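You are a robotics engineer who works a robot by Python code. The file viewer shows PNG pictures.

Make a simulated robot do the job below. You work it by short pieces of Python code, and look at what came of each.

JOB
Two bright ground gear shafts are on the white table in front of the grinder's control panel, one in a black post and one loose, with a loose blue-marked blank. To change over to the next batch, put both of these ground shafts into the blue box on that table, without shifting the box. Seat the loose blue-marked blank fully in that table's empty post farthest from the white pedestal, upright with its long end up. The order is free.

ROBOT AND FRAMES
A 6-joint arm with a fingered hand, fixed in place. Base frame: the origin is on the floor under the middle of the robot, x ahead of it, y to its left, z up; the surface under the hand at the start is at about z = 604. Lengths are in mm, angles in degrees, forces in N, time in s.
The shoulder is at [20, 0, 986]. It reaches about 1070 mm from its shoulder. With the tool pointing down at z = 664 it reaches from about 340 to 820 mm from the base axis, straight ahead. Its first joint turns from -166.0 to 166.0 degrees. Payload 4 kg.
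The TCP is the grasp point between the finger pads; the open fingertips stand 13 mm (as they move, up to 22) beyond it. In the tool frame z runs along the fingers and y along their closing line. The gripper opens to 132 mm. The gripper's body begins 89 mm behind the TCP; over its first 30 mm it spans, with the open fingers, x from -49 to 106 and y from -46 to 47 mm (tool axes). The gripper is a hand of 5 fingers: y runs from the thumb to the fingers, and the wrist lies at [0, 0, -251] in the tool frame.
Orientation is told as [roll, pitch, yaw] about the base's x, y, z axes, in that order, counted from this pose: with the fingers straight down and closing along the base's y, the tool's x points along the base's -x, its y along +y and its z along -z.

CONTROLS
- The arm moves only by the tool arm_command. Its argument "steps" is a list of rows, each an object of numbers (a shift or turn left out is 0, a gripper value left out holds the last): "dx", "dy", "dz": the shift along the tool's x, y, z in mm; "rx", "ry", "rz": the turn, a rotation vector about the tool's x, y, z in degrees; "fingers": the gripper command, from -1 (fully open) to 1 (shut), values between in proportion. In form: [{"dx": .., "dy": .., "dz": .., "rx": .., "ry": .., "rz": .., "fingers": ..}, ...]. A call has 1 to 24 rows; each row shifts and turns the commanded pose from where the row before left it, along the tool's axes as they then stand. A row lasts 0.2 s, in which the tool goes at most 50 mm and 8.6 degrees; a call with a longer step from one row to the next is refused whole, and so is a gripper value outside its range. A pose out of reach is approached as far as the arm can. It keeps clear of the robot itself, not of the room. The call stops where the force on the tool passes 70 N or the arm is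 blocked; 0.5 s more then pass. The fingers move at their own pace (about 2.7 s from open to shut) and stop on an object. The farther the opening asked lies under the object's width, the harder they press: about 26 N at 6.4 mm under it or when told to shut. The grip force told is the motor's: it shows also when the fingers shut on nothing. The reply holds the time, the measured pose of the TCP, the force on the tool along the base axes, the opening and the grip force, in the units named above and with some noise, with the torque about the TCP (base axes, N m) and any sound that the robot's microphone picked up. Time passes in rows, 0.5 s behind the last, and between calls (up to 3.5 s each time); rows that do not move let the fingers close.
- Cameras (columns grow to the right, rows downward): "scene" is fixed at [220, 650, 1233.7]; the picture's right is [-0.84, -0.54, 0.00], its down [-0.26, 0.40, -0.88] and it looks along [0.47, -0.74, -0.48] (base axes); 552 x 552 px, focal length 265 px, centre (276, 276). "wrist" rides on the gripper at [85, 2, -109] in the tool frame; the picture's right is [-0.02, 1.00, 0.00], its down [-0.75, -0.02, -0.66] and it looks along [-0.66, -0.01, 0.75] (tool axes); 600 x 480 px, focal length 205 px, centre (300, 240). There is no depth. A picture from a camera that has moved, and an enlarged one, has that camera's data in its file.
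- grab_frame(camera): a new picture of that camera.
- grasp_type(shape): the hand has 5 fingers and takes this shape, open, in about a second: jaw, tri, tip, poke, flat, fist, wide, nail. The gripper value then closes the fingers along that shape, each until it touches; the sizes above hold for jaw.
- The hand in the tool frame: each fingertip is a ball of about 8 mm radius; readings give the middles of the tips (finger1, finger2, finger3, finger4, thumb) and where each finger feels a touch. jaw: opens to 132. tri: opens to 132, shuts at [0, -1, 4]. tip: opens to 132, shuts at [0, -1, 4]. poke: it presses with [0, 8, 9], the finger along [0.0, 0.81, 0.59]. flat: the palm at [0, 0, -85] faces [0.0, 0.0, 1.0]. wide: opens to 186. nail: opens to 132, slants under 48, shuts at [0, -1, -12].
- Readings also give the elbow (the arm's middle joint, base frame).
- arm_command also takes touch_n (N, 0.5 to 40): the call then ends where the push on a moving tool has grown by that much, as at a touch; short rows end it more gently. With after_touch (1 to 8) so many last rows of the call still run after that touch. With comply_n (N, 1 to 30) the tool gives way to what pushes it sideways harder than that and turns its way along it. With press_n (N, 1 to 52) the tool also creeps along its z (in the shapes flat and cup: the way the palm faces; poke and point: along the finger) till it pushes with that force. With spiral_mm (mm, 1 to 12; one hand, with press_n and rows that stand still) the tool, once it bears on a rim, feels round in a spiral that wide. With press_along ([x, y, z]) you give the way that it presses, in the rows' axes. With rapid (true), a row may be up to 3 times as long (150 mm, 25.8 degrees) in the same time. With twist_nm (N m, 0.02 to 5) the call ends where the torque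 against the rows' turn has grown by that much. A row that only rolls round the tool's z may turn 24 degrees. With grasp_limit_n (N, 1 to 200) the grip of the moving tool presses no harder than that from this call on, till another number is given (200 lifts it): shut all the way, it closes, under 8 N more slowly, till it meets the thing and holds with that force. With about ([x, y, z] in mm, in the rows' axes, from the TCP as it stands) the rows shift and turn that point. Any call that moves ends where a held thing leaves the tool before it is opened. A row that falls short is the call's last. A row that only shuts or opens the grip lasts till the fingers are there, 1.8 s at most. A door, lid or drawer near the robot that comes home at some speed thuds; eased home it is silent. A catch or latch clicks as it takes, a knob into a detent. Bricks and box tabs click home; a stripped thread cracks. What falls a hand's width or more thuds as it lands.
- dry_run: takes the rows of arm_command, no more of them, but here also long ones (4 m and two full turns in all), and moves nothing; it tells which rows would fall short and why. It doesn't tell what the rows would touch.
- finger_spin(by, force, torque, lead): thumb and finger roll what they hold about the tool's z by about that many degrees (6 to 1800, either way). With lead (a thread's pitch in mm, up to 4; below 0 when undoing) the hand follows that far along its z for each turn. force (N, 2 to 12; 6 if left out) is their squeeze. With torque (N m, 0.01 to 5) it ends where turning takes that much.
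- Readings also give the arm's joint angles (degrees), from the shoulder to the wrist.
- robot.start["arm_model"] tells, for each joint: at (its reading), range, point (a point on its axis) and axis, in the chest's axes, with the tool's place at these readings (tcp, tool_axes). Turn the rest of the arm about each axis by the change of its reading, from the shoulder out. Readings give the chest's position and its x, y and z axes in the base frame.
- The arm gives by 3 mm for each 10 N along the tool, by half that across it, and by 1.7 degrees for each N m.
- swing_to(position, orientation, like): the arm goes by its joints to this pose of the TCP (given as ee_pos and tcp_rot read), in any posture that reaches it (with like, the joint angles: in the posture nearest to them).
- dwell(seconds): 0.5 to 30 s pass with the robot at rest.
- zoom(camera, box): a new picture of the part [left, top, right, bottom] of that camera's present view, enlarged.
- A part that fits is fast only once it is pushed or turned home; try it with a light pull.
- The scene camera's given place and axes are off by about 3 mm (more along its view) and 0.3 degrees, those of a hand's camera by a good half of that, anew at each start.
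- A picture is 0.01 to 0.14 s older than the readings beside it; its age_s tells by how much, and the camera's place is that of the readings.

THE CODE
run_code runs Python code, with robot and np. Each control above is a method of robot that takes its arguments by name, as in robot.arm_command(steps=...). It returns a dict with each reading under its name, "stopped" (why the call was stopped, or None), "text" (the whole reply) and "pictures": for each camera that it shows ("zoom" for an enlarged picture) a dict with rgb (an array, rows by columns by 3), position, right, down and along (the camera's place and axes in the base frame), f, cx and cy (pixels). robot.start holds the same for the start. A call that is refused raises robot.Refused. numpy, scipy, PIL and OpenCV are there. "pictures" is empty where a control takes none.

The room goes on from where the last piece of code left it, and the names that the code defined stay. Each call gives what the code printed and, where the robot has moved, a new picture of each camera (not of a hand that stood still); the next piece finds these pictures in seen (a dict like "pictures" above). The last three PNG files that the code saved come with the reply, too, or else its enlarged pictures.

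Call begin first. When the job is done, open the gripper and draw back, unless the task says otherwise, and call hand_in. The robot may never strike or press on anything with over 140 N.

Request:
begin()

```text
The code runs in /workdir/runs/start0.
time: 0.0
ee_pos: [510.5, -216.2, 991.8]
tcp_rot: [0.0, 0.0, 0.0]
wrist_force: [0.3, -0.7, 0.5]
moment: [0.01, -0.02, 0.01]
width: 131.9
grasp_force: 0.0
shape: jaw
fingertips: [[35.0, 74.0, 5.4], [11.6, 74.1, 5.6], [-12.2, 73.7, 4.7], [-34.8, 74.2, 4.9], [-0.4, -75.9, 2.5]]
joint angles: [23.9, 22.1, 0.0, 98.8, 0.0, 59.1, -113.9]
elbow: [212.3, -82.8, 1394.0]
chest position: [-0.2, -0.1, 984.2]
chest axes: [[1.0, 0.0, 0.0], [0.0, 1.0, 0.0], [0.0, 0.0, 1.0]]
at 0 s; pictures: scene, wrist
```

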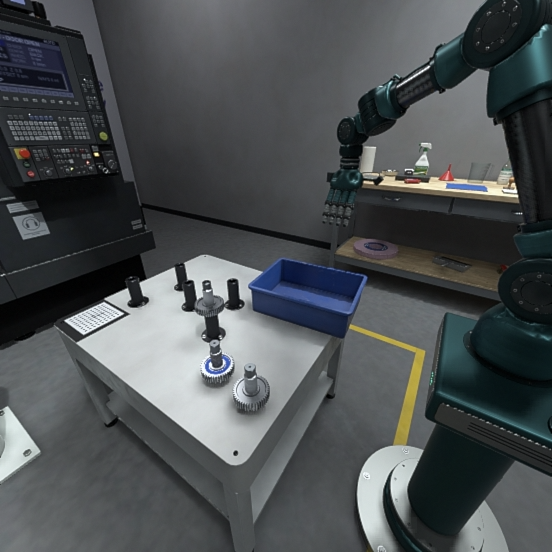

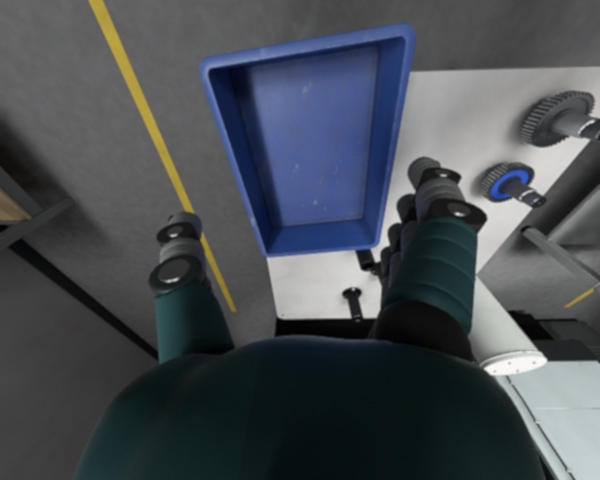

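```python
import numpy as np
from PIL import Image
print({k:v for k,v in robot.start.items() if k!='pictures'})
for k,p in robot.start['pictures'].items():
    print(k,{a:b for a,b in p.items() if a!='rgb'})
z=robot.zoom(camera='scene',box=[40,220,380,560-8])
print(z.keys()); print({a:b for a,b in z['pictures']['zoom'].items() if a!='rgb'}, z['pictures']['zoom']['rgb'].shape)
z1=robot.zoom(camera='scene',box=[110,250,280,420])
z2=robot.zoom(camera='scene',box=[180,320,280,420])
```

```text
{'stopped': None, 'text': 'time: 0.0\nee_pos: [510.5, -216.2, 991.8]\ntcp_rot: [0.0, 0.0, 0.0]\nwrist_force: [0.3, -0.7, 0.5]\nmoment: [0.01, -0.02, 0.01]\nwidth: 131.9\ngrasp_force: 0.0\nshape: jaw\nfingertips: [[35.0, 74.0, 5.4], [11.6, 74.1, 5.6], [-12.2, 73.7, 4.7], [-34.8, 74.2, 4.9], [-0.4, -75.9, 2.5]]\njoint angles: [23.9, 22.1, 0.0, 98.8, 0.0, 59.1, -113.9]\nelbow: [212.3, -82.8, 1394.0]\nchest position: [-0.2, -0.1, 984.2]\nchest axes: [[1.0, 0.0, 0.0], [0.0, 1.0, 0.0], [0.0, 0.0, 1.0]]', 'time': 0.0, 'ee_pos': [510.5, -216.2, 991.8], 'tcp_rot': [0.0, 0.0, 0.0], 'wrist_force': [0.3, -0.7, 0.5], 'moment': [0.01, -0.02, 0.01], 'width': 131.9, 'grasp_force': 0.0, 'shape': 'jaw', 'fingertips': [[35.0, 74.0, 5.4], [11.6, 74.1, 5.6], [-12.2, 73.7, 4.7], [-34.8, 74.2, 4.9], [-0.4, -75.9, 2.5]], 'joint angles': [23.9, 22.1, 0.0, 98.8, 0.0, 59.1, -113.9], 'elbow': [212.3, -82.8, 1394.0], 'chest position': [-0.2, -0.1, 984.2], 'chest axes': [[1.0, 0.0, 0.0], [0.0, 1.0, 0.0], [0.0, 0.0, 1.0]], 'arm_model': {'at': [23.88, 22.09, 0.0, 98.84, 0.0, 59.07, -113.88], 'range': [[-164.0, 164.0], [-84.0, 118.0], [0.0, 0.0], [2.0, 147.0], [-84.0, 84.0], [-115.0, 115.0], [-172.0, 172.0]], 'point': [[20.0, 0.0, -176.1], [20.0, 0.0, 0.0], [66.9, -20.8, 126.4], [210.6, -84.4, 406.2], [443.8, -187.7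, 300.3], [509.8, -216.9, 257.1], [509.8, -216.9, 187.1]], 'axis': [[0.0, 0.0, -1.0], [0.4049, 0.9144, 0.0], [0.0, 0.0, 0.0], [0.4049, 0.9144, 0.0], [-0.47, 0.2081, -0.8578], [0.4048, 0.9144, 0.0], [0.0001, 0.0, -1.0]], 'slides': [False, False, False, False, False, False, False], 'tcp': [509.8, -216.9, 5.8], 'tool_axes': [[-1.0, -0.0001, -0.0001], [-0.0001, 1.0, 0.0], [0.0001, 0.0, -1.0]]}}
scene {'position': array([ 220. ,  650. , 1233.7]), 'right': array([-0.8416, -0.5401,  0.    ]), 'down': array([-0.2589,  0.4034, -0.8776]), 'along': array([ 0.474 , -0.7386, -0.4793]), 'f': 264.6, 'cx': 276.0, 'cy': 276.0, 'age_s': 0.041}
wrist {'position': array([ 423.6, -215. , 1100.3]), 'right': array([ 2.080e-02,  9.998e-01, -7.000e-04]), 'down': array([ 0.7528, -0.0153,  0.658 ]), 'along': array([ 0.6579, -0.0142, -0.7529]), 'f': 205.2, 'cx': 300.0, 'cy': 240.0, 'age_s': 0.019}
dict_keys(['stopped', 'text', '1.62 times; it has an f, cx and cy of its own', 'pictures'])
{'position': array([ 220. ,  650. , 1233.7]), 'right': array([-0.8416, -0.5401,  0.    ]), 'down': array([-0.2589,  0.4034, -0.8776]), 'along': array([ 0.474 , -0.7386, -0.4793]), 'f': 429.6, 'cx': 383.2, 'cy': 103.9, 'age_s': 0.041} (552, 552, 3)
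at 0 s; pictures: 002_zoom.png, 003_zoom.png, 004_zoom.png
```

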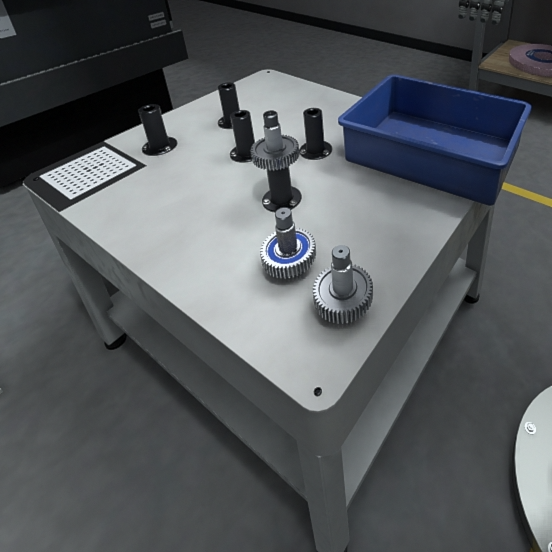

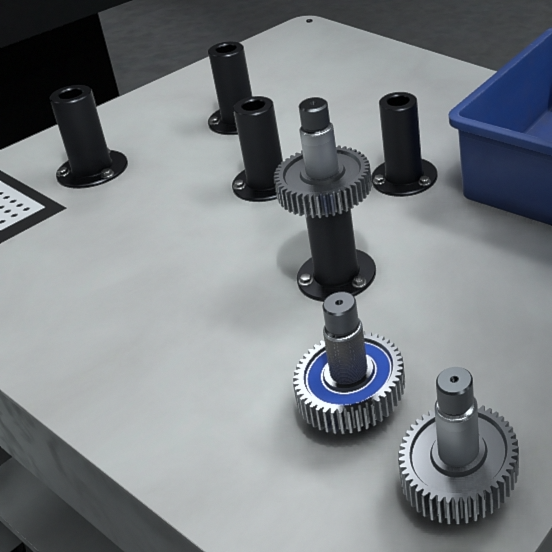

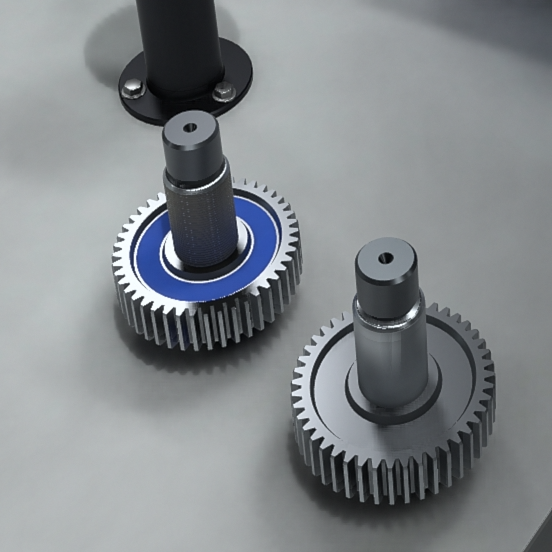

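```python
from scipy.spatial.transform import Rotation as Rot
import cv2
def ray(p,u,v):
    d=np.array(p['along'])+np.array(p['right'])*(u-p['cx'])/p['f']+np.array(p['down'])*(v-p['cy'])/p['f']
    return np.array(p['position'],float), d/np.linalg.norm(d)
def hit(p,u,v,z):
    o,d=ray(p,u,v); return o+d*(z-o[2])/d[2]
def proj(p,X):
    X=np.array(X,float)-np.array(p['position'])
    a=X@np.array(p['along'])
    return np.stack([p['cx']+p['f']*(X@np.array(p['right']))/a, p['cy']+p['f']*(X@np.array(p['down']))/a],-1)
def tri(obs):
    A=np.zeros((3,3));b=np.zeros(3)
    for p,u,v in obs:
        o,d=ray(p,u,v);M=np.eye(3)-np.outer(d,d);A+=M;b+=M@o
    X=np.linalg.solve(A,b)
    return X,[round(float(np.linalg.norm(np.cross(X-ray(p,u,v)[0],ray(p,u,v)[1]))),1) for p,u,v in obs]
S0=robot.start['pictures']['scene'];W0=robot.start['pictures']['wrist']
Z0=z['pictures']['zoom'];Z1=z1['pictures']['zoom'];Z2=z2['pictures']['zoom']
for n,(u,v) in dict(p1=(92,168),p2=(238,120),p3=(262,185),p4=(404,176),p5=(336,273)).items():
    print(n,hit(Z1,u,v,604).round())
for n,(u,v) in dict(c1=(318,412),c2=(22,182),c3=(268,68)).items():
    print(n,hit(Z0,u,v,604).round())
print(hit(S0,20,450,0), hit(W0,515,362,0))
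a=robot.zoom(camera='wrist',box=[400,180,600,380])
b=robot.zoom(camera='wrist',box=[440,60,600,220])
c=robot.zoom(camera='scene',box=[0,300,200,500])
```

```text
p1 [1209.  184.  604.]
p2 [1146.   -0.  604.]
p3 [994.  90. 604.]
p4 [856. -21. 604.]
p5 [797. 160. 604.]
c1 [456. 441. 604.]
c2 [1338.  442.  604.]
c3 [1339. -323.  604.]
[1525.6242775   707.48056282    0.        ] [3845.90711003 2894.56803801    0.        ]
at 0 s; pictures: 005_zoom.png, 006_zoom.png, 007_zoom.png
```

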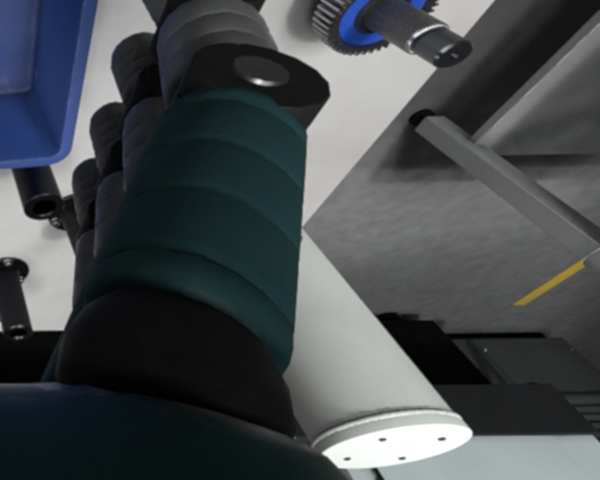

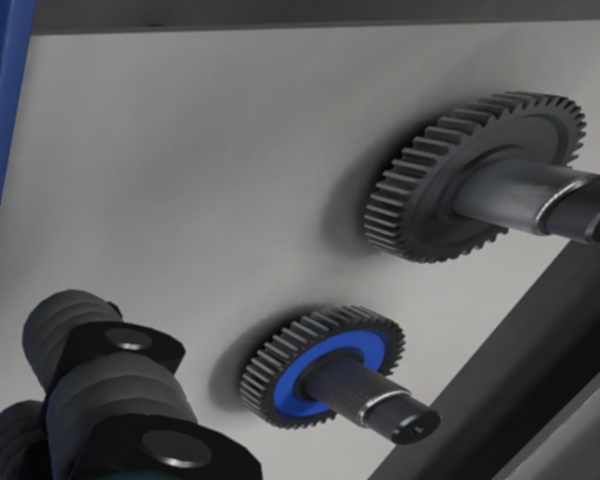

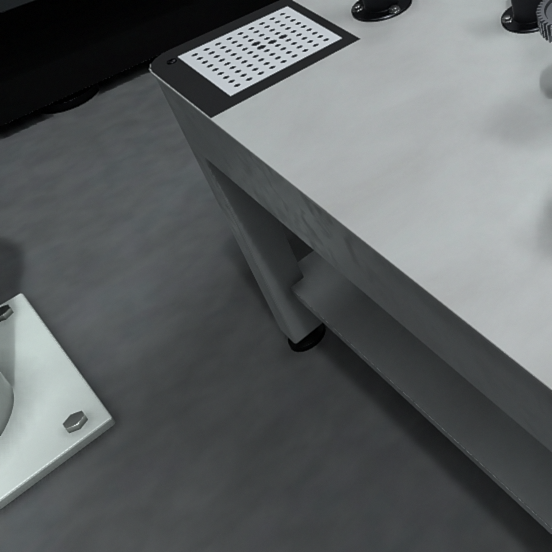

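```python
Zb=b['pictures']['zoom'];Za=a['pictures']['zoom']
print(tri([(Z2,190,128),(Zb,416,428)]))
print('far right corner screw',tri([(Z1,309,20),(W0,283,316)]))
print('post top',tri([(Z1,226,48),(Za,20,330)]))
print('post top p4',tri([(Z1,398,99),(Za,42,205)]))
print('box corners',tri([(Z0,341,121),(W0,376,247)]),tri([(Z0,391,76),(W0,264,254)]),tri([(Z0,531,103),(W0,203,62)]),tri([(Z0,505,165),(W0,412,26)]))
```

```text
(array([657.88518113, 280.03613578, 724.81196747]), [0.0, 0.0])
far right corner screw (array([1333.28218231, -315.00073427,  599.09890839]), [5.1, 5.1])
post top (array([1155.95855794,  -10.89432555,  710.77448975]), [0.2, 0.2])
post top p4 (array([865.1959896 , -32.74496762, 709.02347687]), [0.0, 0.0])
box corners (array([779.4829373 , -30.01386187, 715.37118467]), [6.0, 6.0]) (array([ 816.97280637, -321.47832092,  704.57287249]), [0.8, 0.8]) (array([ 421.34390841, -352.71451845,  716.09020712]), [0.8, 0.8]) (array([391.71690524, -68.12220796, 713.61859386]), [0.8, 0.8])
at 0 s; pictures: none, as the robot has not moved
```

```python
R0=np.diag([-1.,1,-1])
def Rof(rpy): return Rot.from_euler('xyz',rpy,degrees=True).as_matrix()@R0
def rpyof(R): return Rot.from_matrix(R@R0.T).as_euler('xyz',degrees=True)
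last=robot.start
def show(r,extra=True):
    print('pos',r['ee_pos'],'rot',r['tcp_rot'],'F',r['wrist_force'],'M',r['moment'],'w',r['width'],'g',r['grasp_force'],'stop',r['stopped'])
    known=('time','ee_pos','tcp_rot','wrist_force','moment','width','grasp_force','shape','fingertips','joint angles','elbow','chest position','chest axes')
    if extra:
        for l in r['text'].split('\n'):
            if l.split(':')[0] not in known: print('   ',l)
def cmd(steps,quiet=False,**kw):
    global last
    last=robot.arm_command(steps=steps,**kw)
    if not quiet or last['stopped']: show(last)
    return last
def rows_to(p0,Ra,p1,Rb,step=30,rstep=6,n=None):
    p0=np.array(p0,float);p1=np.array(p1,float)
    rv=Rot.from_matrix(Ra.T@Rb).as_rotvec()
    if n is None: n=int(max(1,np.ceil(np.linalg.norm(p1-p0)/step),np.ceil(np.degrees(np.linalg.norm(rv))/rstep)))
    rows=[];R=Ra.copy()
    for i in range(n):
        d=R.T@((p1-p0)/n);r=np.degrees(rv/n)
        rows.append(dict(dx=float(d[0]),dy=float(d[1]),dz=float(d[2]),rx=float(r[0]),ry=float(r[1]),rz=float(r[2])))
        R=R@Rot.from_rotvec(rv/n).as_matrix()
    return rows
def pose(): return np.array(last['ee_pos'],float),Rof(last['tcp_rot'])
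def goto(p,rpy=None,step=30,rstep=6,quiet=False,**kw):
    p0,Ra=pose()
    Rb=Ra if rpy is None else (rpy if np.ndim(rpy)==2 else Rof(rpy))
    rows=rows_to(p0,Ra,p,Rb,step,rstep)
    for i in range(0,len(rows),24):
        r=cmd(rows[i:i+24],quiet=quiet,**kw)
        if r['stopped']: break
    return r
def dry(p,rpy):
    p0,Ra=pose()
    Rb=rpy if np.ndim(rpy)==2 else Rof(rpy)
    r=robot.dry_run(steps=rows_to(p0,Ra,p,Rb,n=12)); print(r['text']); return r
dry([500,280,900],[0,0,0])
r=goto([500,280,900],[0,0,0])
print(r['text'])
```

```text
every row is in reach
fingertips at the last pose, as now bent (base frame): [[464.0, 354.0, 895.0], [487.0, 354.0, 895.0], [511.0, 354.0, 895.0], [534.0, 354.0, 895.0], [499.0, 204.0, 897.0]]
pos [500.7, 280.4, 901.7] rot [-0.1, 0.0, 0.0] F [-0.1, -0.3, -0.2] M [-0.06, -0.01, -0.01] w 131.9 g 0.2 stop None
    joints allow a turn about the tool's z of: [230.0, -110.0]
time: 4.0
ee_pos: [500.7, 280.4, 901.7]
tcp_rot: [-0.1, 0.0, 0.0]
wrist_force: [-0.1, -0.3, -0.2]
moment: [-0.06, -0.01, -0.01]
width: 131.9
grasp_force: 0.2
shape: jaw
fingertips: [[35.0, 74.0, 5.4], [11.6, 74.1, 5.6], [-12.2, 73.7, 4.7], [-34.8, 74.2, 4.9], [-0.4, -75.9, 2.5]]
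joint angles: [-30.3, 30.0, 0.0, 101.4, 0.1, 48.6, -59.8]
elbow: [245.1, 131.6, 1358.7]
joints allow a turn about the tool's z of: [230.0, -110.0]
chest position: [-0.2, -0.0, 984.2]
chest axes: [[1.0, 0.0001, 0.0], [-0.0001, 1.0, 0.0], [0.0, 0.0, 1.0]]
at 4 s; pictures: scene, wrist
```

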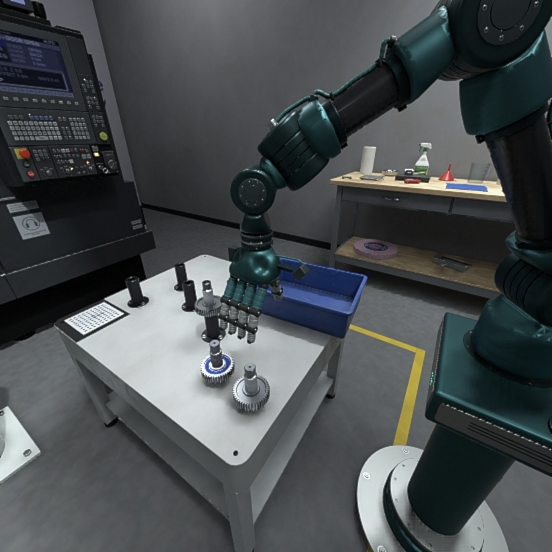

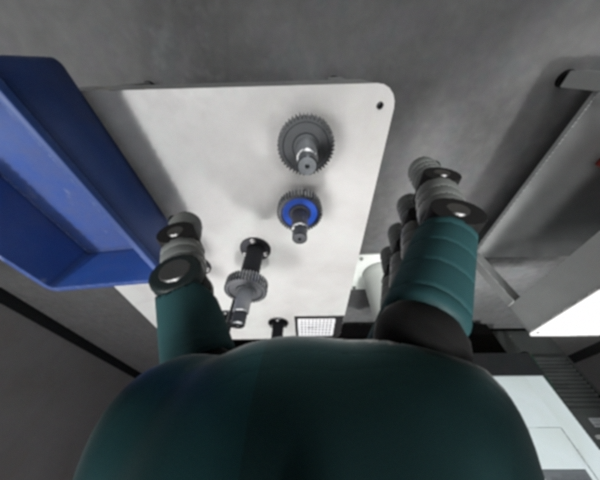

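```python
def zm(cam,box):
    return robot.zoom(camera=cam,box=[int(x) for x in box])['pictures']['zoom']
W1=seen['wrist']
A1=zm('wrist',[255,105,355,185]);A2=zm('wrist',[250,175,350,255]);A3=zm('wrist',[190,232,315,332])
```

```text
at 4 s; pictures: 011_zoom.png, 012_zoom.png, 013_zoom.png
```

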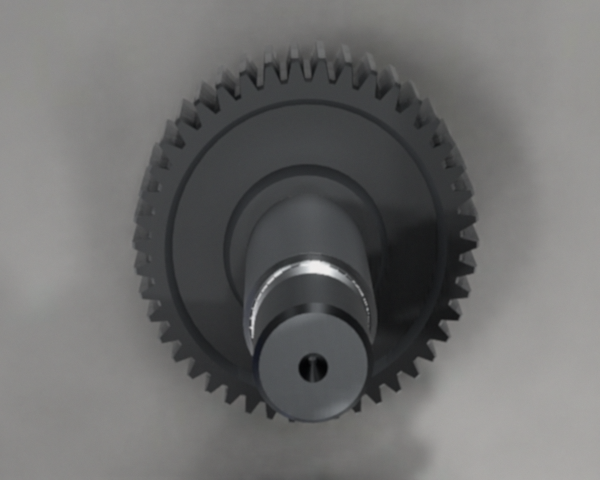

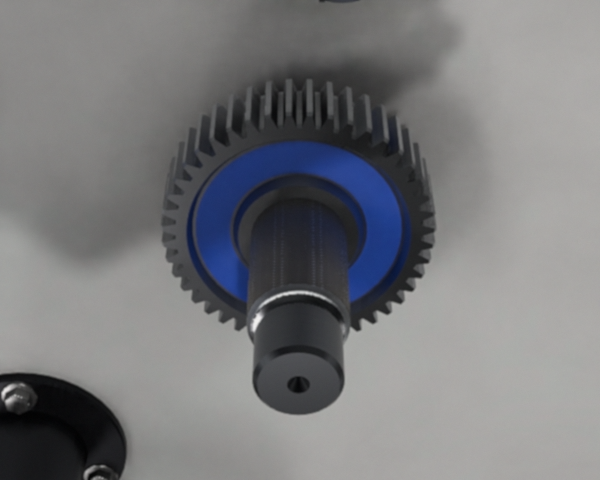

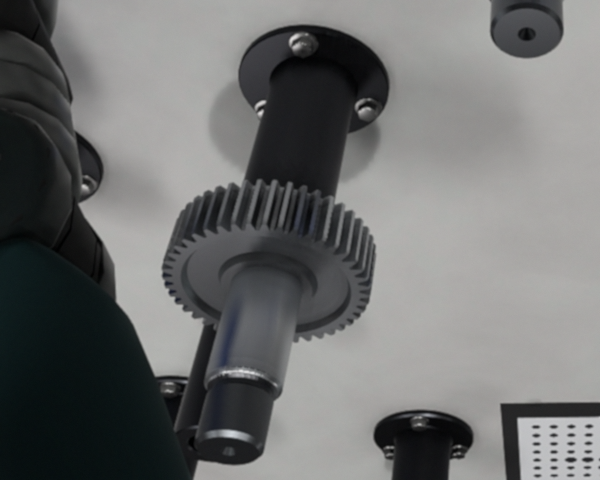

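```python
T1=tri([(A1,313,368),(Z2,385,259)]);T2=tri([(A2,298,384),(Z2,190,128),(Zb,416,428)]);T3=tri([(A3,229,451),(Z1,314,104)])
print(T1,T2,T3)
def overlay(p,circles,name,scale=1):
    im=p['rgb'].copy()
    if scale!=1: im=cv2.resize(im,None,fx=scale,fy=scale,interpolation=cv2.INTER_CUBIC)
    t=np.linspace(0,2*np.pi,73)
    for c in circles:
        C,r=c[0],c[1]
        col=c[2] if len(c)>2 else (255,0,0)
        P=np.array(C)+r*np.stack([np.cos(t),np.sin(t),0*t],-1)
        uv=proj(p,P)*scale
        for q in uv: cv2.circle(im,(int(round(q[0])),int(round(q[1]))),1,col,-1)
    Image.fromarray(im).save(name); return im
def shaftc(T):
    x,y,zt=T
    return [((x,y,zt),12.5),((x,y,zt-25),15,(0,255,0)),((x,y,zt-80),45,(255,255,0)),((x,y,zt-100),45,(0,255,255))]
i1=overlay(Z2,shaftc(T1[0])+shaftc(T2[0]),'o1.png',2)
i2=overlay(A2,shaftc(T2[0]),'o2.png')
i3=overlay(A3,shaftc(T3[0]),'o3.png')
```

```text
(array([529.31329449, 290.01592906, 719.21314764]), [0.6, 0.6]) (array([658.78266338, 278.38519869, 725.99519436]), [3.3, 2.2, 1.5]) (array([798.91692636, 155.06655283, 818.44158292]), [4.2, 4.2])
at 4 s; pictures: o1.png, o2.png, o3.png
```

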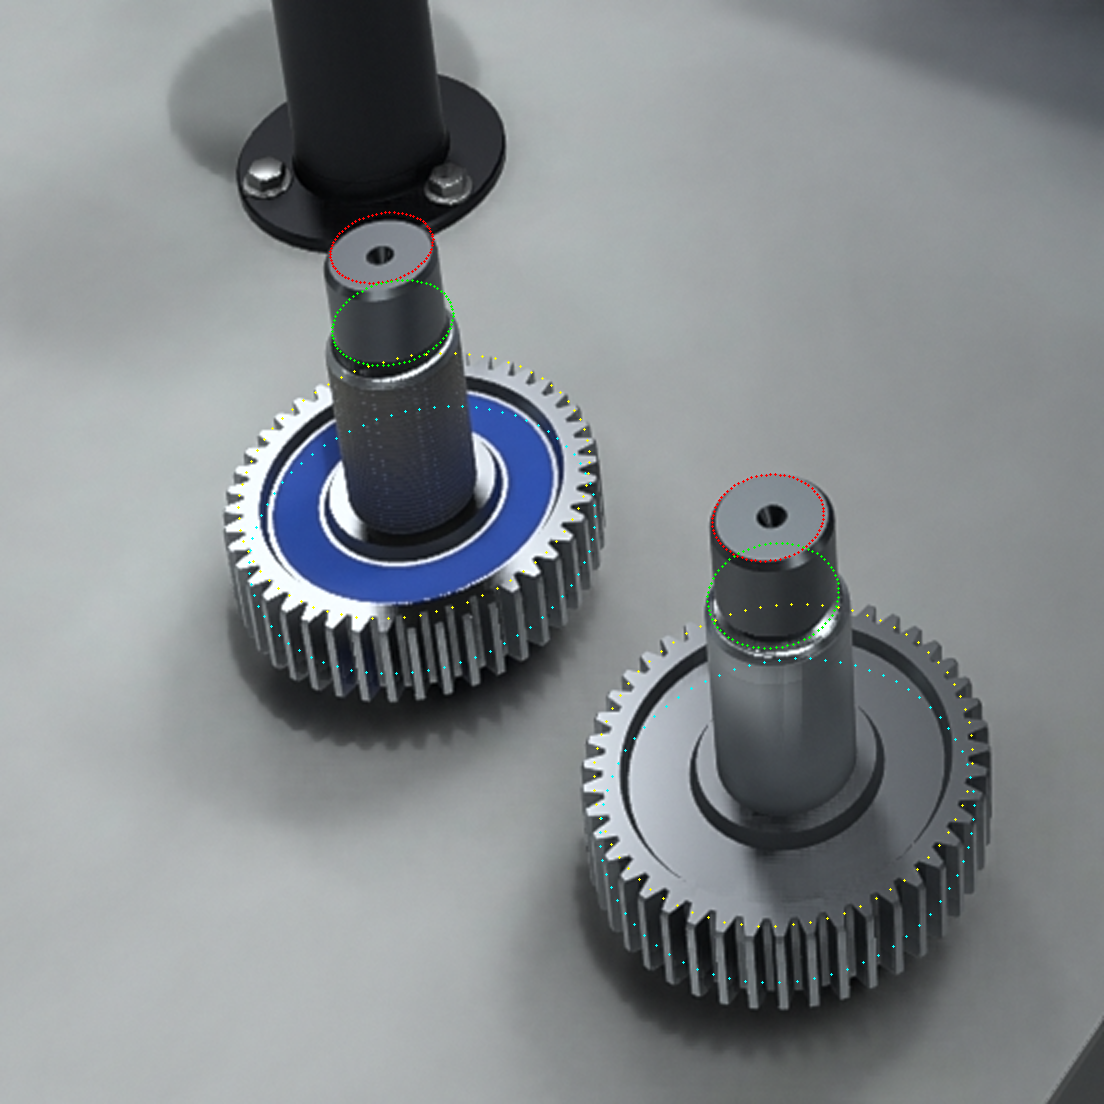

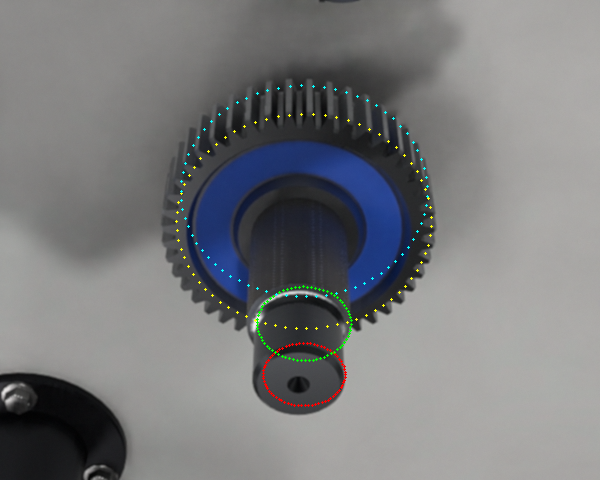

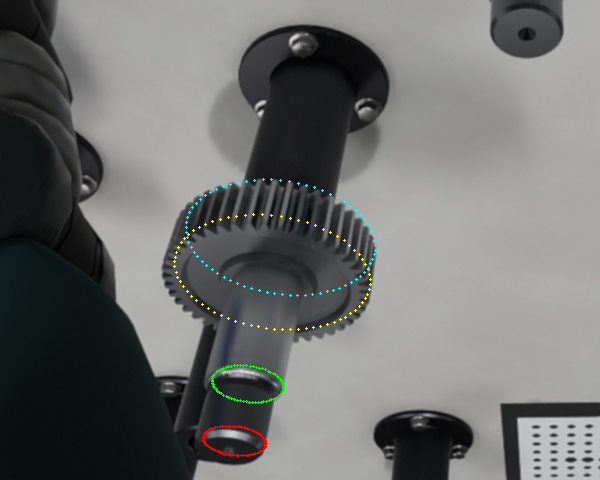

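```python
views={}
def keep(n,p): 
    views[n]=dict(p); return p
for n,p in dict(W0=W0,W1=W1,A1=A1,A2=A2,A3=A3,Za=Za,Zb=Zb,S0=S0,Z0=Z0,Z1=Z1,Z2=Z2).items(): keep(n,p)
goto([560,120,930],[0,0,0])
dry([780,20,930],[0,-15,0])
goto([780,20,930],[0,-15,0])
robot.dwell(seconds=0.5)
B0=keep('B0',robot.grab_frame(camera='wrist')['pictures']['wrist'])
for X in [(860,-28,705),(800,155,818),(998,87,705),(1155,-10,705),(1213,182,705)]: print(X,proj(B0,X).round())
```

```text
pos [557.7, 118.6, 928.6] rot [0.1, 0.0, 0.0] F [0.3, 0.3, 0.1] M [0.0, 0.02, 0.04] w 131.9 g 0.0 stop None
    joints allow a turn about the tool's z of: [250.0, -90.0]
every row is in reach
fingertips at the last pose, as now bent (base frame): [[749.0, 95.0, 915.0], [771.0, 95.0, 921.0], [794.0, 95.0, 927.0], [816.0, 95.0, 933.0], [782.0, -55.0, 926.0]]
pos [783.5, 18.3, 929.7] rot [-0.1, -14.9, 0.2] F [1.0, -0.4, -0.4] M [-0.03, -0.04, -0.02] w 131.9 g 0.0 stop None
    joints allow a turn about the tool's z of: [260.0, -80.0]
(860, -28, 705) [271. 146.]
(800, 155, 818) [431. 151.]
(998, 87, 705) [333. 205.]
(1155, -10, 705) [292. 245.]
(1213, 182, 705) [356. 254.]
at 8 s; pictures: scene, wrist
```

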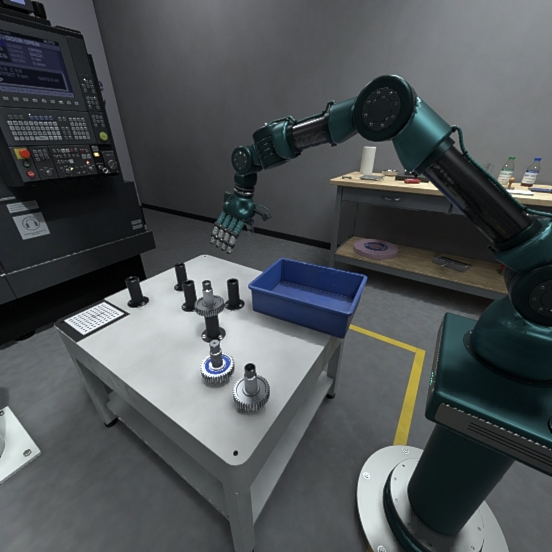

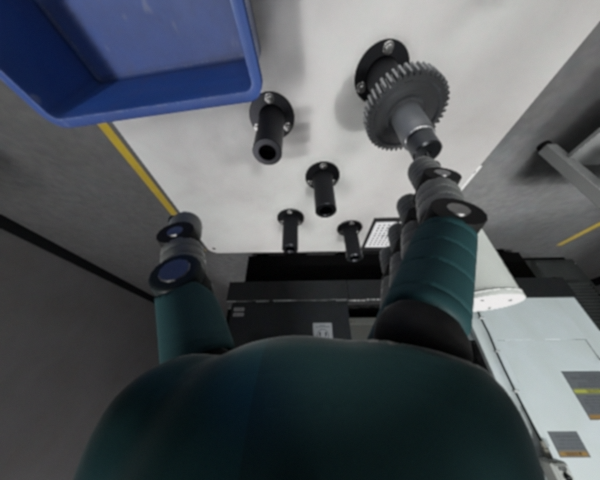

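```python
B1=keep('B1',zm('wrist',[222,88,322,168]));B2=keep('B2',zm('wrist',[350,75,460,163]));B3=keep('B3',zm('wrist',[260,160,390,264]))
print('pedestal top', tri([(Za,392,440),(B0,497,298)]))
```

```text
pedestal top (array([ 400.58170176, -234.30164262, 1103.05822088]), [4.3, 4.3])
at 8 s; pictures: 020_zoom.png, 021_zoom.png, 022_zoom.png
```

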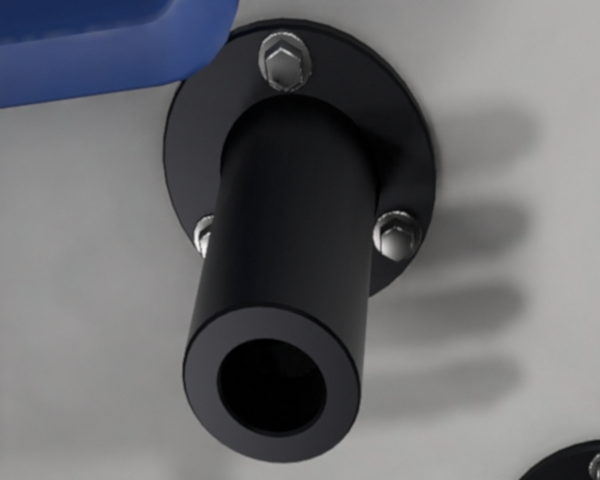

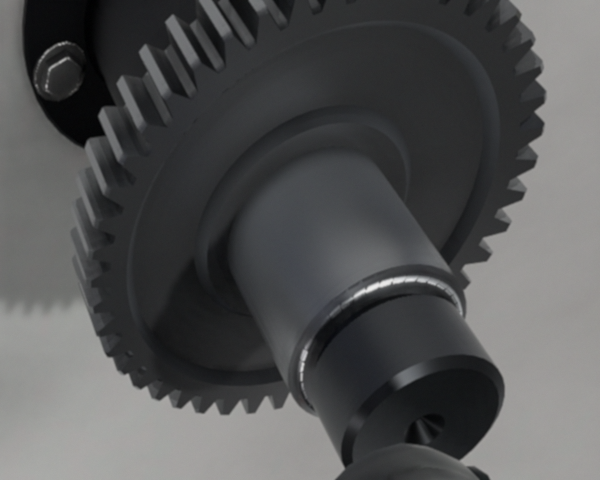

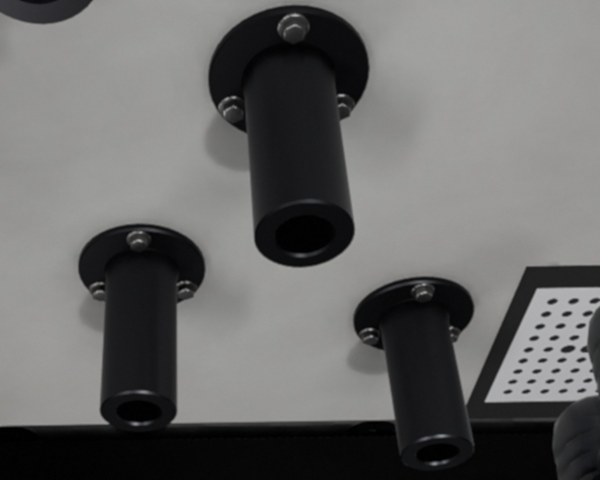

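```python
print('pedestal rays at z=715',hit(Za,392,440,715).round(),hit(B0,497,298,715).round(),'foot corner',hit(S0,41,453,15).round())
dry([760,60,930],[0,0,-80])
goto([760,60,930],[0,0,-80],rstep=8)
robot.dwell(seconds=0.5)
C0=keep('C0',robot.grab_frame(camera='wrist')['pictures']['wrist'])
def zat(name,cam,X,half=50):
    p=robot.grab_frame(camera=cam)['pictures'][cam]
    u,v=proj(p,X);H,W=p['rgb'].shape[:2];hv=half*H/W
    u=np.clip(u,half,W-half);v=np.clip(v,hv,H-hv)
    return keep(name,zm(cam,[round(u-half),round(v-hv),round(u-half)+2*half,round(v-hv)+round(2*hv)]))
for X in [(865,-32,705),(800,155,818),(998,87,705),(659,278,724),(529,290,720)]: print(X,proj(C0,X).round())
```

```text
pedestal rays at z=715 [1642.  878.  715.] [1617.  906.  715.] foot corner [1418.  662.   15.]
every row is in reach
fingertips at the last pose, as now bent (base frame): [[825.0, 109.0, 925.0], [829.0, 87.0, 924.0], [833.0, 63.0, 924.0], [837.0, 40.0, 924.0], [683.0, 49.0, 926.0]]
pos [758.4, 60.8, 931.2] rot [0.3, 0.1, -80.4] F [0.1, -0.9, 0.3] M [0.0, 0.0, -0.01] w 131.9 g 0.1 stop None
    joints allow a turn about the tool's z of: [170.0, -170.0]
(865, -32, 705) [349. 200.]
(800, 155, 818) [367.  59.]
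(998, 87, 705) [455. 144.]
(659, 278, 724) [ 205. -212.]
(529, 290, 720) [ -17. -321.]
at 12 s; pictures: scene, wrist
```

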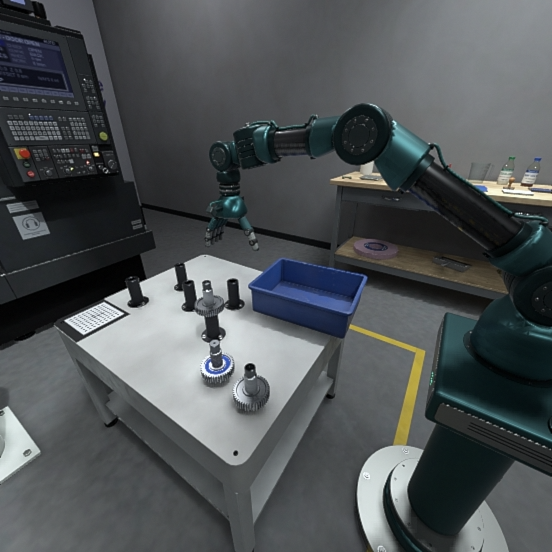

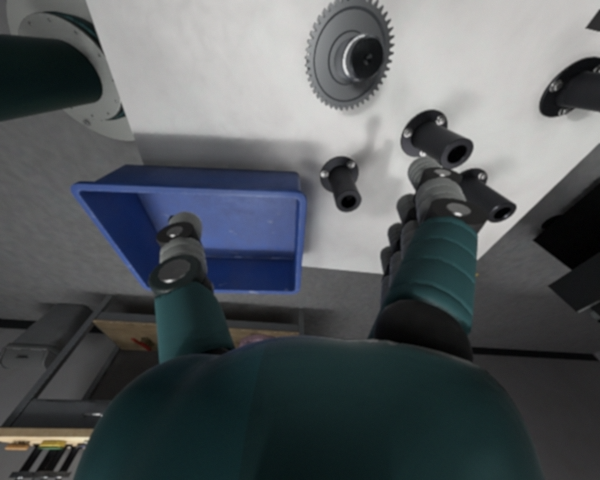

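```python
C1=keep('C1',zm('wrist',[290,145,390,225]));C2=keep('C2',zm('wrist',[305,20,405,100]));C3=keep('C3',zm('wrist',[390,100,490,180]))
```

```text
at 12 s; pictures: 028_zoom.png, 029_zoom.png, 030_zoom.png
```

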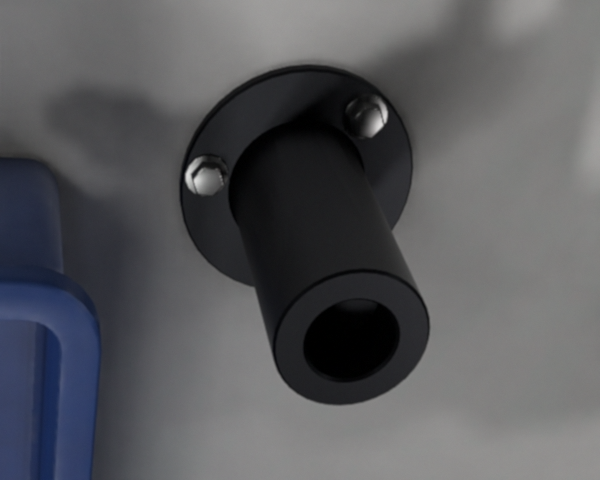

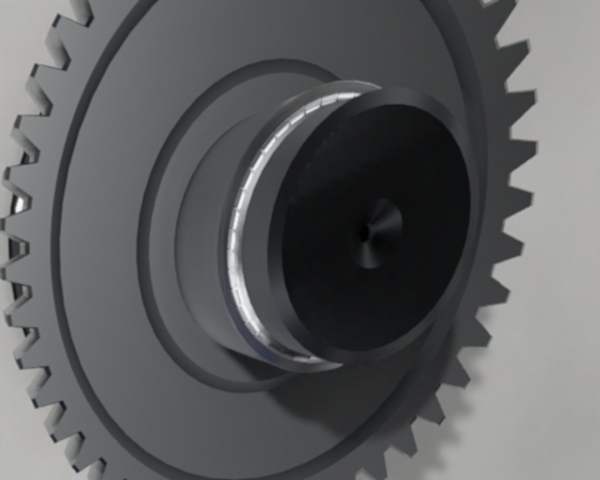

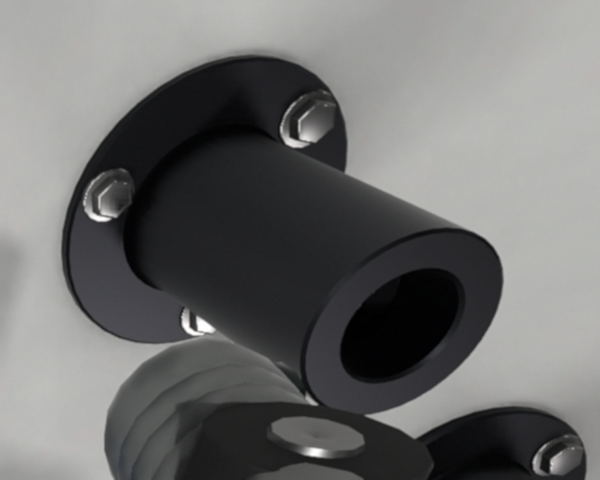

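```python
dry([720,-20,930],[0,0,60])
goto([720,-20,930],[0,0,0],rstep=8)
goto([720,-20,930],[0,0,60],rstep=8)
robot.dwell(seconds=0.5)
D0=keep('D0',robot.grab_frame(camera='wrist')['pictures']['wrist'])
for X in [(865,-32,705),(800,155,818),(998,87,705),(659,278,724),(529,290,720)]: print(X,proj(D0,X).round())
D1=zat('D1','wrist',(865,-32,670));D2=zat('D2','wrist',(800,155,780));D3=zat('D3','wrist',(659,278,690))
```

```text
every row is in reach
fingertips at the last pose, as now bent (base frame): [[638.0, -12.0, 923.0], [650.0, 8.0, 923.0], [661.0, 28.0, 923.0], [673.0, 48.0, 923.0], [786.0, -57.0, 925.0]]
pos [719.9, -18.2, 928.3] rot [-0.3, 0.2, 0.2] F [-0.4, -0.2, 0.8] M [0.0, -0.02, -0.01] w 131.9 g 0.0 stop None
    joints allow a turn about the tool's z of: [260.0, -80.0]
pos [720.4, -20.7, 930.1] rot [0.0, -0.1, 60.0] F [0.3, -0.2, -0.1] M [-0.02, 0.01, 0.0] w 131.9 g 0.0 stop None
    joints allow a turn about the tool's z of: [320.0, -20.0]
(865, -32, 705) [224. 177.]
(800, 155, 818) [313. 277.]
(998, 87, 705) [219. 249.]
(659, 278, 724) [396. 252.]
(529, 290, 720) [464. 230.]
at 17 s; pictures: scene, wrist, 037_zoom.png, 039_zoom.png, 041_zoom.png
```

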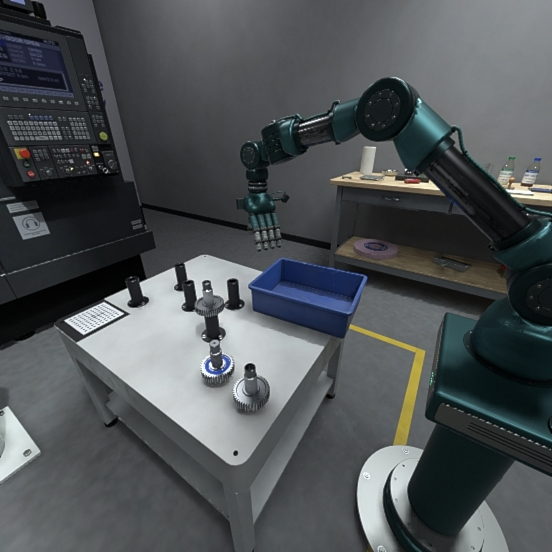

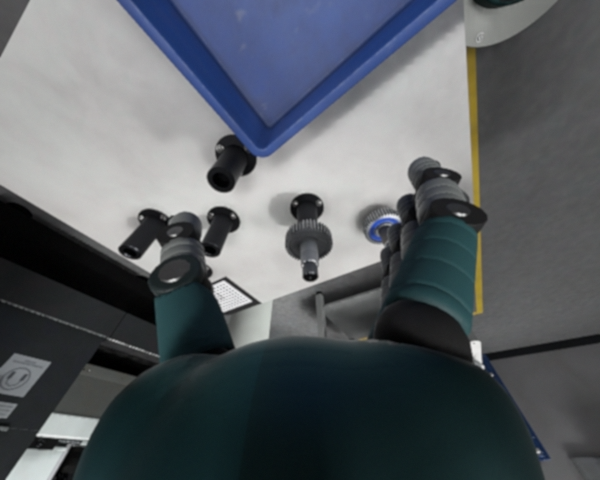

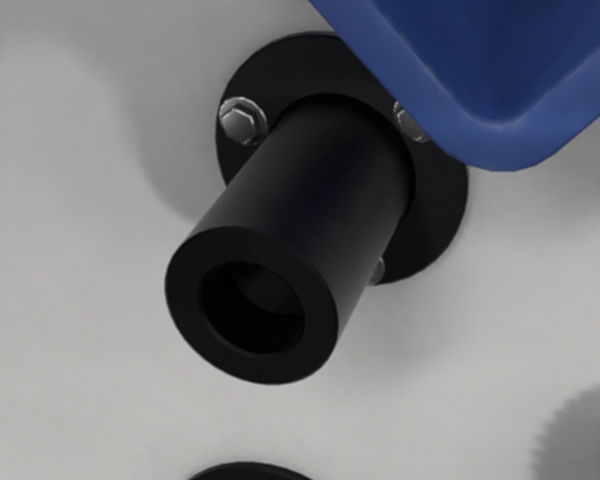

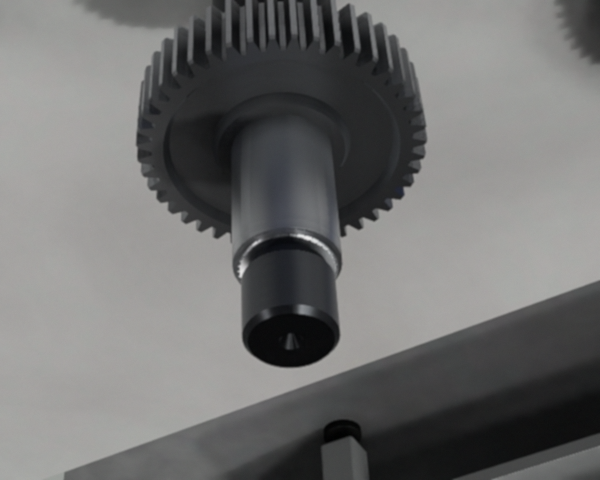

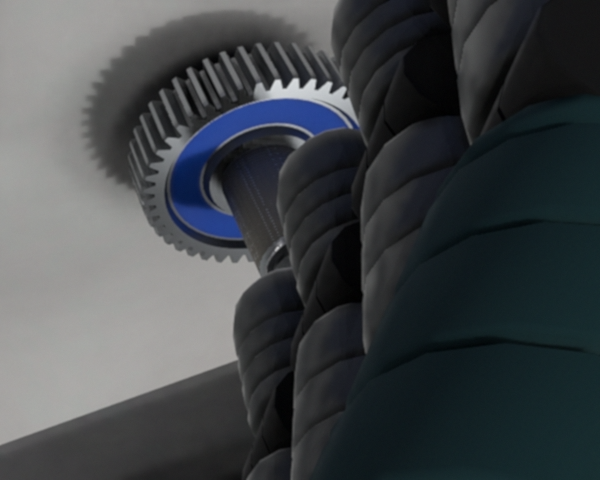

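```python
E1=keep('E1',zm('scene',[165,255,257,347]))
Image.fromarray(cv2.resize(np.clip((E1['rgb']/255.)**0.6*255,0,255).astype(np.uint8),None,fx=2,fy=2,interpolation=cv2.INTER_CUBIC)).save('e1.png')
```

```text
at 17 s; pictures: e1.png
```

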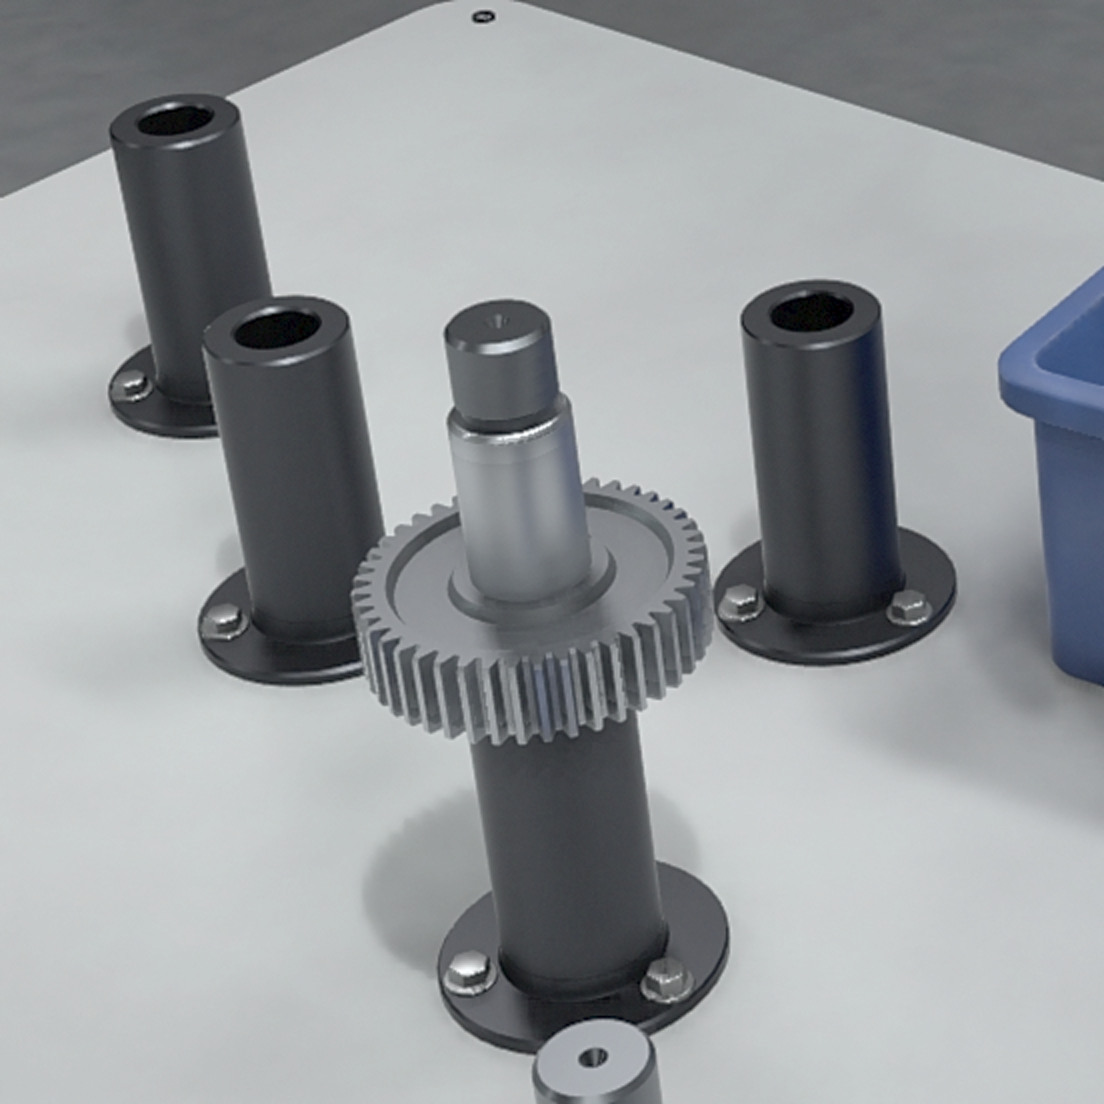

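```python
from scipy.optimize import least_squares
obs=[('p4','B1',272.5,386),('p4','C1',351.5,339),('p4','D1',251.5,307),('p4','E1',811.5/2,312/2),('p4','Za',42,205),
('T3','B2',426,429),('T3','C2',377,233),('T3','D2',290,341),('T3','A3',229,451),('T3','E1',497/2,321/2),
('T2','A2',298,384),('T2','Z2',190,128),('T2','Zb',416,428),('T2','E1',593/2,1057/2),
('T1','A1',313,368),('T1','Z2',385,259),
('p3','B3',304,235),('p3','C3',402,324),('p3','E1',277/2,328/2),
('p2','B3',138,411),('p2','E1',175/2,119/2),
('p1','B3',436,453),('p1','Z1',71,93),
('b4a','B1',284,67),('b4a','C1',206,178),('b4a','E1',909/2,599/2),
('b4b','B1',398,243),('b4b','C1',368,119),('b4b','E1',740/2,594/2),
]
def isscene(p): return np.linalg.norm(np.array(p['position'])-np.array([220,650,1233.7]))<1
def corr(p,c):
    q=dict(p);M=np.stack([p['right'],p['down'],p['along']],1).astype(float)
    U,_,Vt=np.linalg.svd(M);M=U@Vt
    q['position']=np.array(p['position'])+M@c[:3]
    M=M@Rot.from_rotvec(np.radians(c[3:6])).as_matrix()
    q['right'],q['down'],q['along']=M.T
    return q
def bundle(obs,verbose=True):
    names=sorted({o[0] for o in obs})
    X0=np.array([tri([(views[o[1]],o[2],o[3]) for o in obs if o[0]==n])[0] for n in names])
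    def res(x,split=False):
        cw,cs=x[:6],x[6:12];X=x[12:].reshape(-1,3);r=[]
        for n,vn,u,v in obs:
            p=views[vn];s=isscene(p);q=corr(p,cs if s else cw);P=X[names.index(n)]
            dep=(P-q['position'])@q['along']
            e=(proj(q,P)-[u,v])/q['f']*dep
            r+=list(e/(0.6 if s else 0.6))
        if split: return np.array(r).reshape(-1,2)*0.6
        r+=list(cw[:3]/1.8)+list(cw[3:]/0.2)+list(cs[:3]/[3,3,5])+list(cs[3:]/0.3)
        return np.array(r)
    s=least_squares(res,np.r_[np.zeros(12),X0.ravel()],loss='soft_l1')
    cov=np.linalg.inv(s.jac.T@s.jac);sd=np.sqrt(np.diag(cov))
    P={n:s.x[12+3*i:15+3*i] for i,n in enumerate(names)}
    if verbose:
        print('cw',s.x[:6].round(2),sd[:6].round(2));print('cs',s.x[6:12].round(2))
        for i,n in enumerate(names): print(n,P[n].round(1),sd[12+3*i:15+3*i].round(1))
        print([(o[0],o[1],e.round(1).tolist()) for o,e in zip(obs,res(s.x,True)) if np.linalg.norm(e)>0.8])
    return s.x[:6],s.x[6:12],P
cw,cs,P=bundle(obs)
def K(p): 
    if isinstance(p,str): p=views[p]
    return corr(p,cs if isscene(p) else cw)
```

```text
cw [ 0.94  0.54 -0.18 -0.13  0.21  0.3 ] [0.89 1.13 1.02 0.13 0.12 0.08]
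cs [ 1.19 -3.39 -1.09  0.25 -0.16 -0.06]
T1 [526.6 292.4 731.2] [1.  0.7 2.5]
T2 [658.6 279.1 732.1] [0.8 0.7 1.8]
T3 [802.4 154.5 821.5] [0.6 0.5 1.7]
b4a [830.5 -29.7 614.9] [0.7 0.6 2.5]
b4b [ 8.815e+02 -5.000e-01  6.149e+02] [0.8 0.6 2.5]
p1 [1218.2  178.3  718.8] [2.2 0.9 2.5]
p2 [1160.8  -12.3  717.5] [2.4 0.9 2.7]
p3 [1005.    74.4  717.8] [1.3 0.6 2.2]
p4 [865.2 -31.  715.8] [0.6 0.5 2. ]
[('p4', 'Za', [0.4, 2.0]), ('T3', 'D2', [0.9, 0.5])]
at 17 s; pictures: none, as the robot has not moved
```

```python
def shaftc(T):
    x,y,zt=T
    return [((x,y,zt-1.5),14),((x,y,zt-28),16,(0,255,0)),((x,y,zt-79),47.5,(255,255,0)),((x,y,zt-104),47.5,(0,255,255))]
def postc(T):
    x,y,zt=T
    return [((x,y,zt),13.5),((x,y,zt),23,(0,255,0)),((x,y,608),45,(255,255,0))]
overlay(K('E1'),shaftc(P['T3'])+postc(P['p4'])+postc(P['p3']),'o1.png',2)
overlay(K('Z2'),shaftc(P['T1'])+shaftc(P['T2']),'o2.png',2)
ims=[overlay(K('B1'),postc(P['p4']),'t.png'),overlay(K('D1'),postc(P['p4']),'t.png'),overlay(K('A2'),shaftc(P['T2']),'t.png'),overlay(K('A3'),shaftc(P['T3']),'t.png')]
Image.fromarray(np.vstack([np.hstack(ims[:2]),np.hstack(ims[2:])])).save('o3.png')
for n,ob in dict(fl=[('Z0',340,121),('W0',378,248),('C0',305,193),('D0',262,156),('B0',260,96)],fr=[('Z0',391,75),('W0',263,255),('C0',298,292)],nr=[('Z0',531,103),('W0',201,61)],nl=[('Z0',507,166),('W0',413,25),('C0',73,185)]).items():
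    print(n,tri([(K(a),u,v) for a,u,v in ob]))
```

```text
fl (array([781.88284434, -25.62680725, 722.9173294 ]), [5.1, 5.1, 3.6, 3.1, 2.1])
fr (array([ 815.03762207, -319.01667647,  716.7554137 ]), [2.8, 2.6, 0.7])
nr (array([ 422.39546133, -347.20750457,  727.93139315]), [0.3, 0.3])
nl (array([392.68338526, -67.48103171, 718.31665349]), [4.3, 2.5, 3.7])
at 17 s; pictures: o2.png, t.png, o3.png
```

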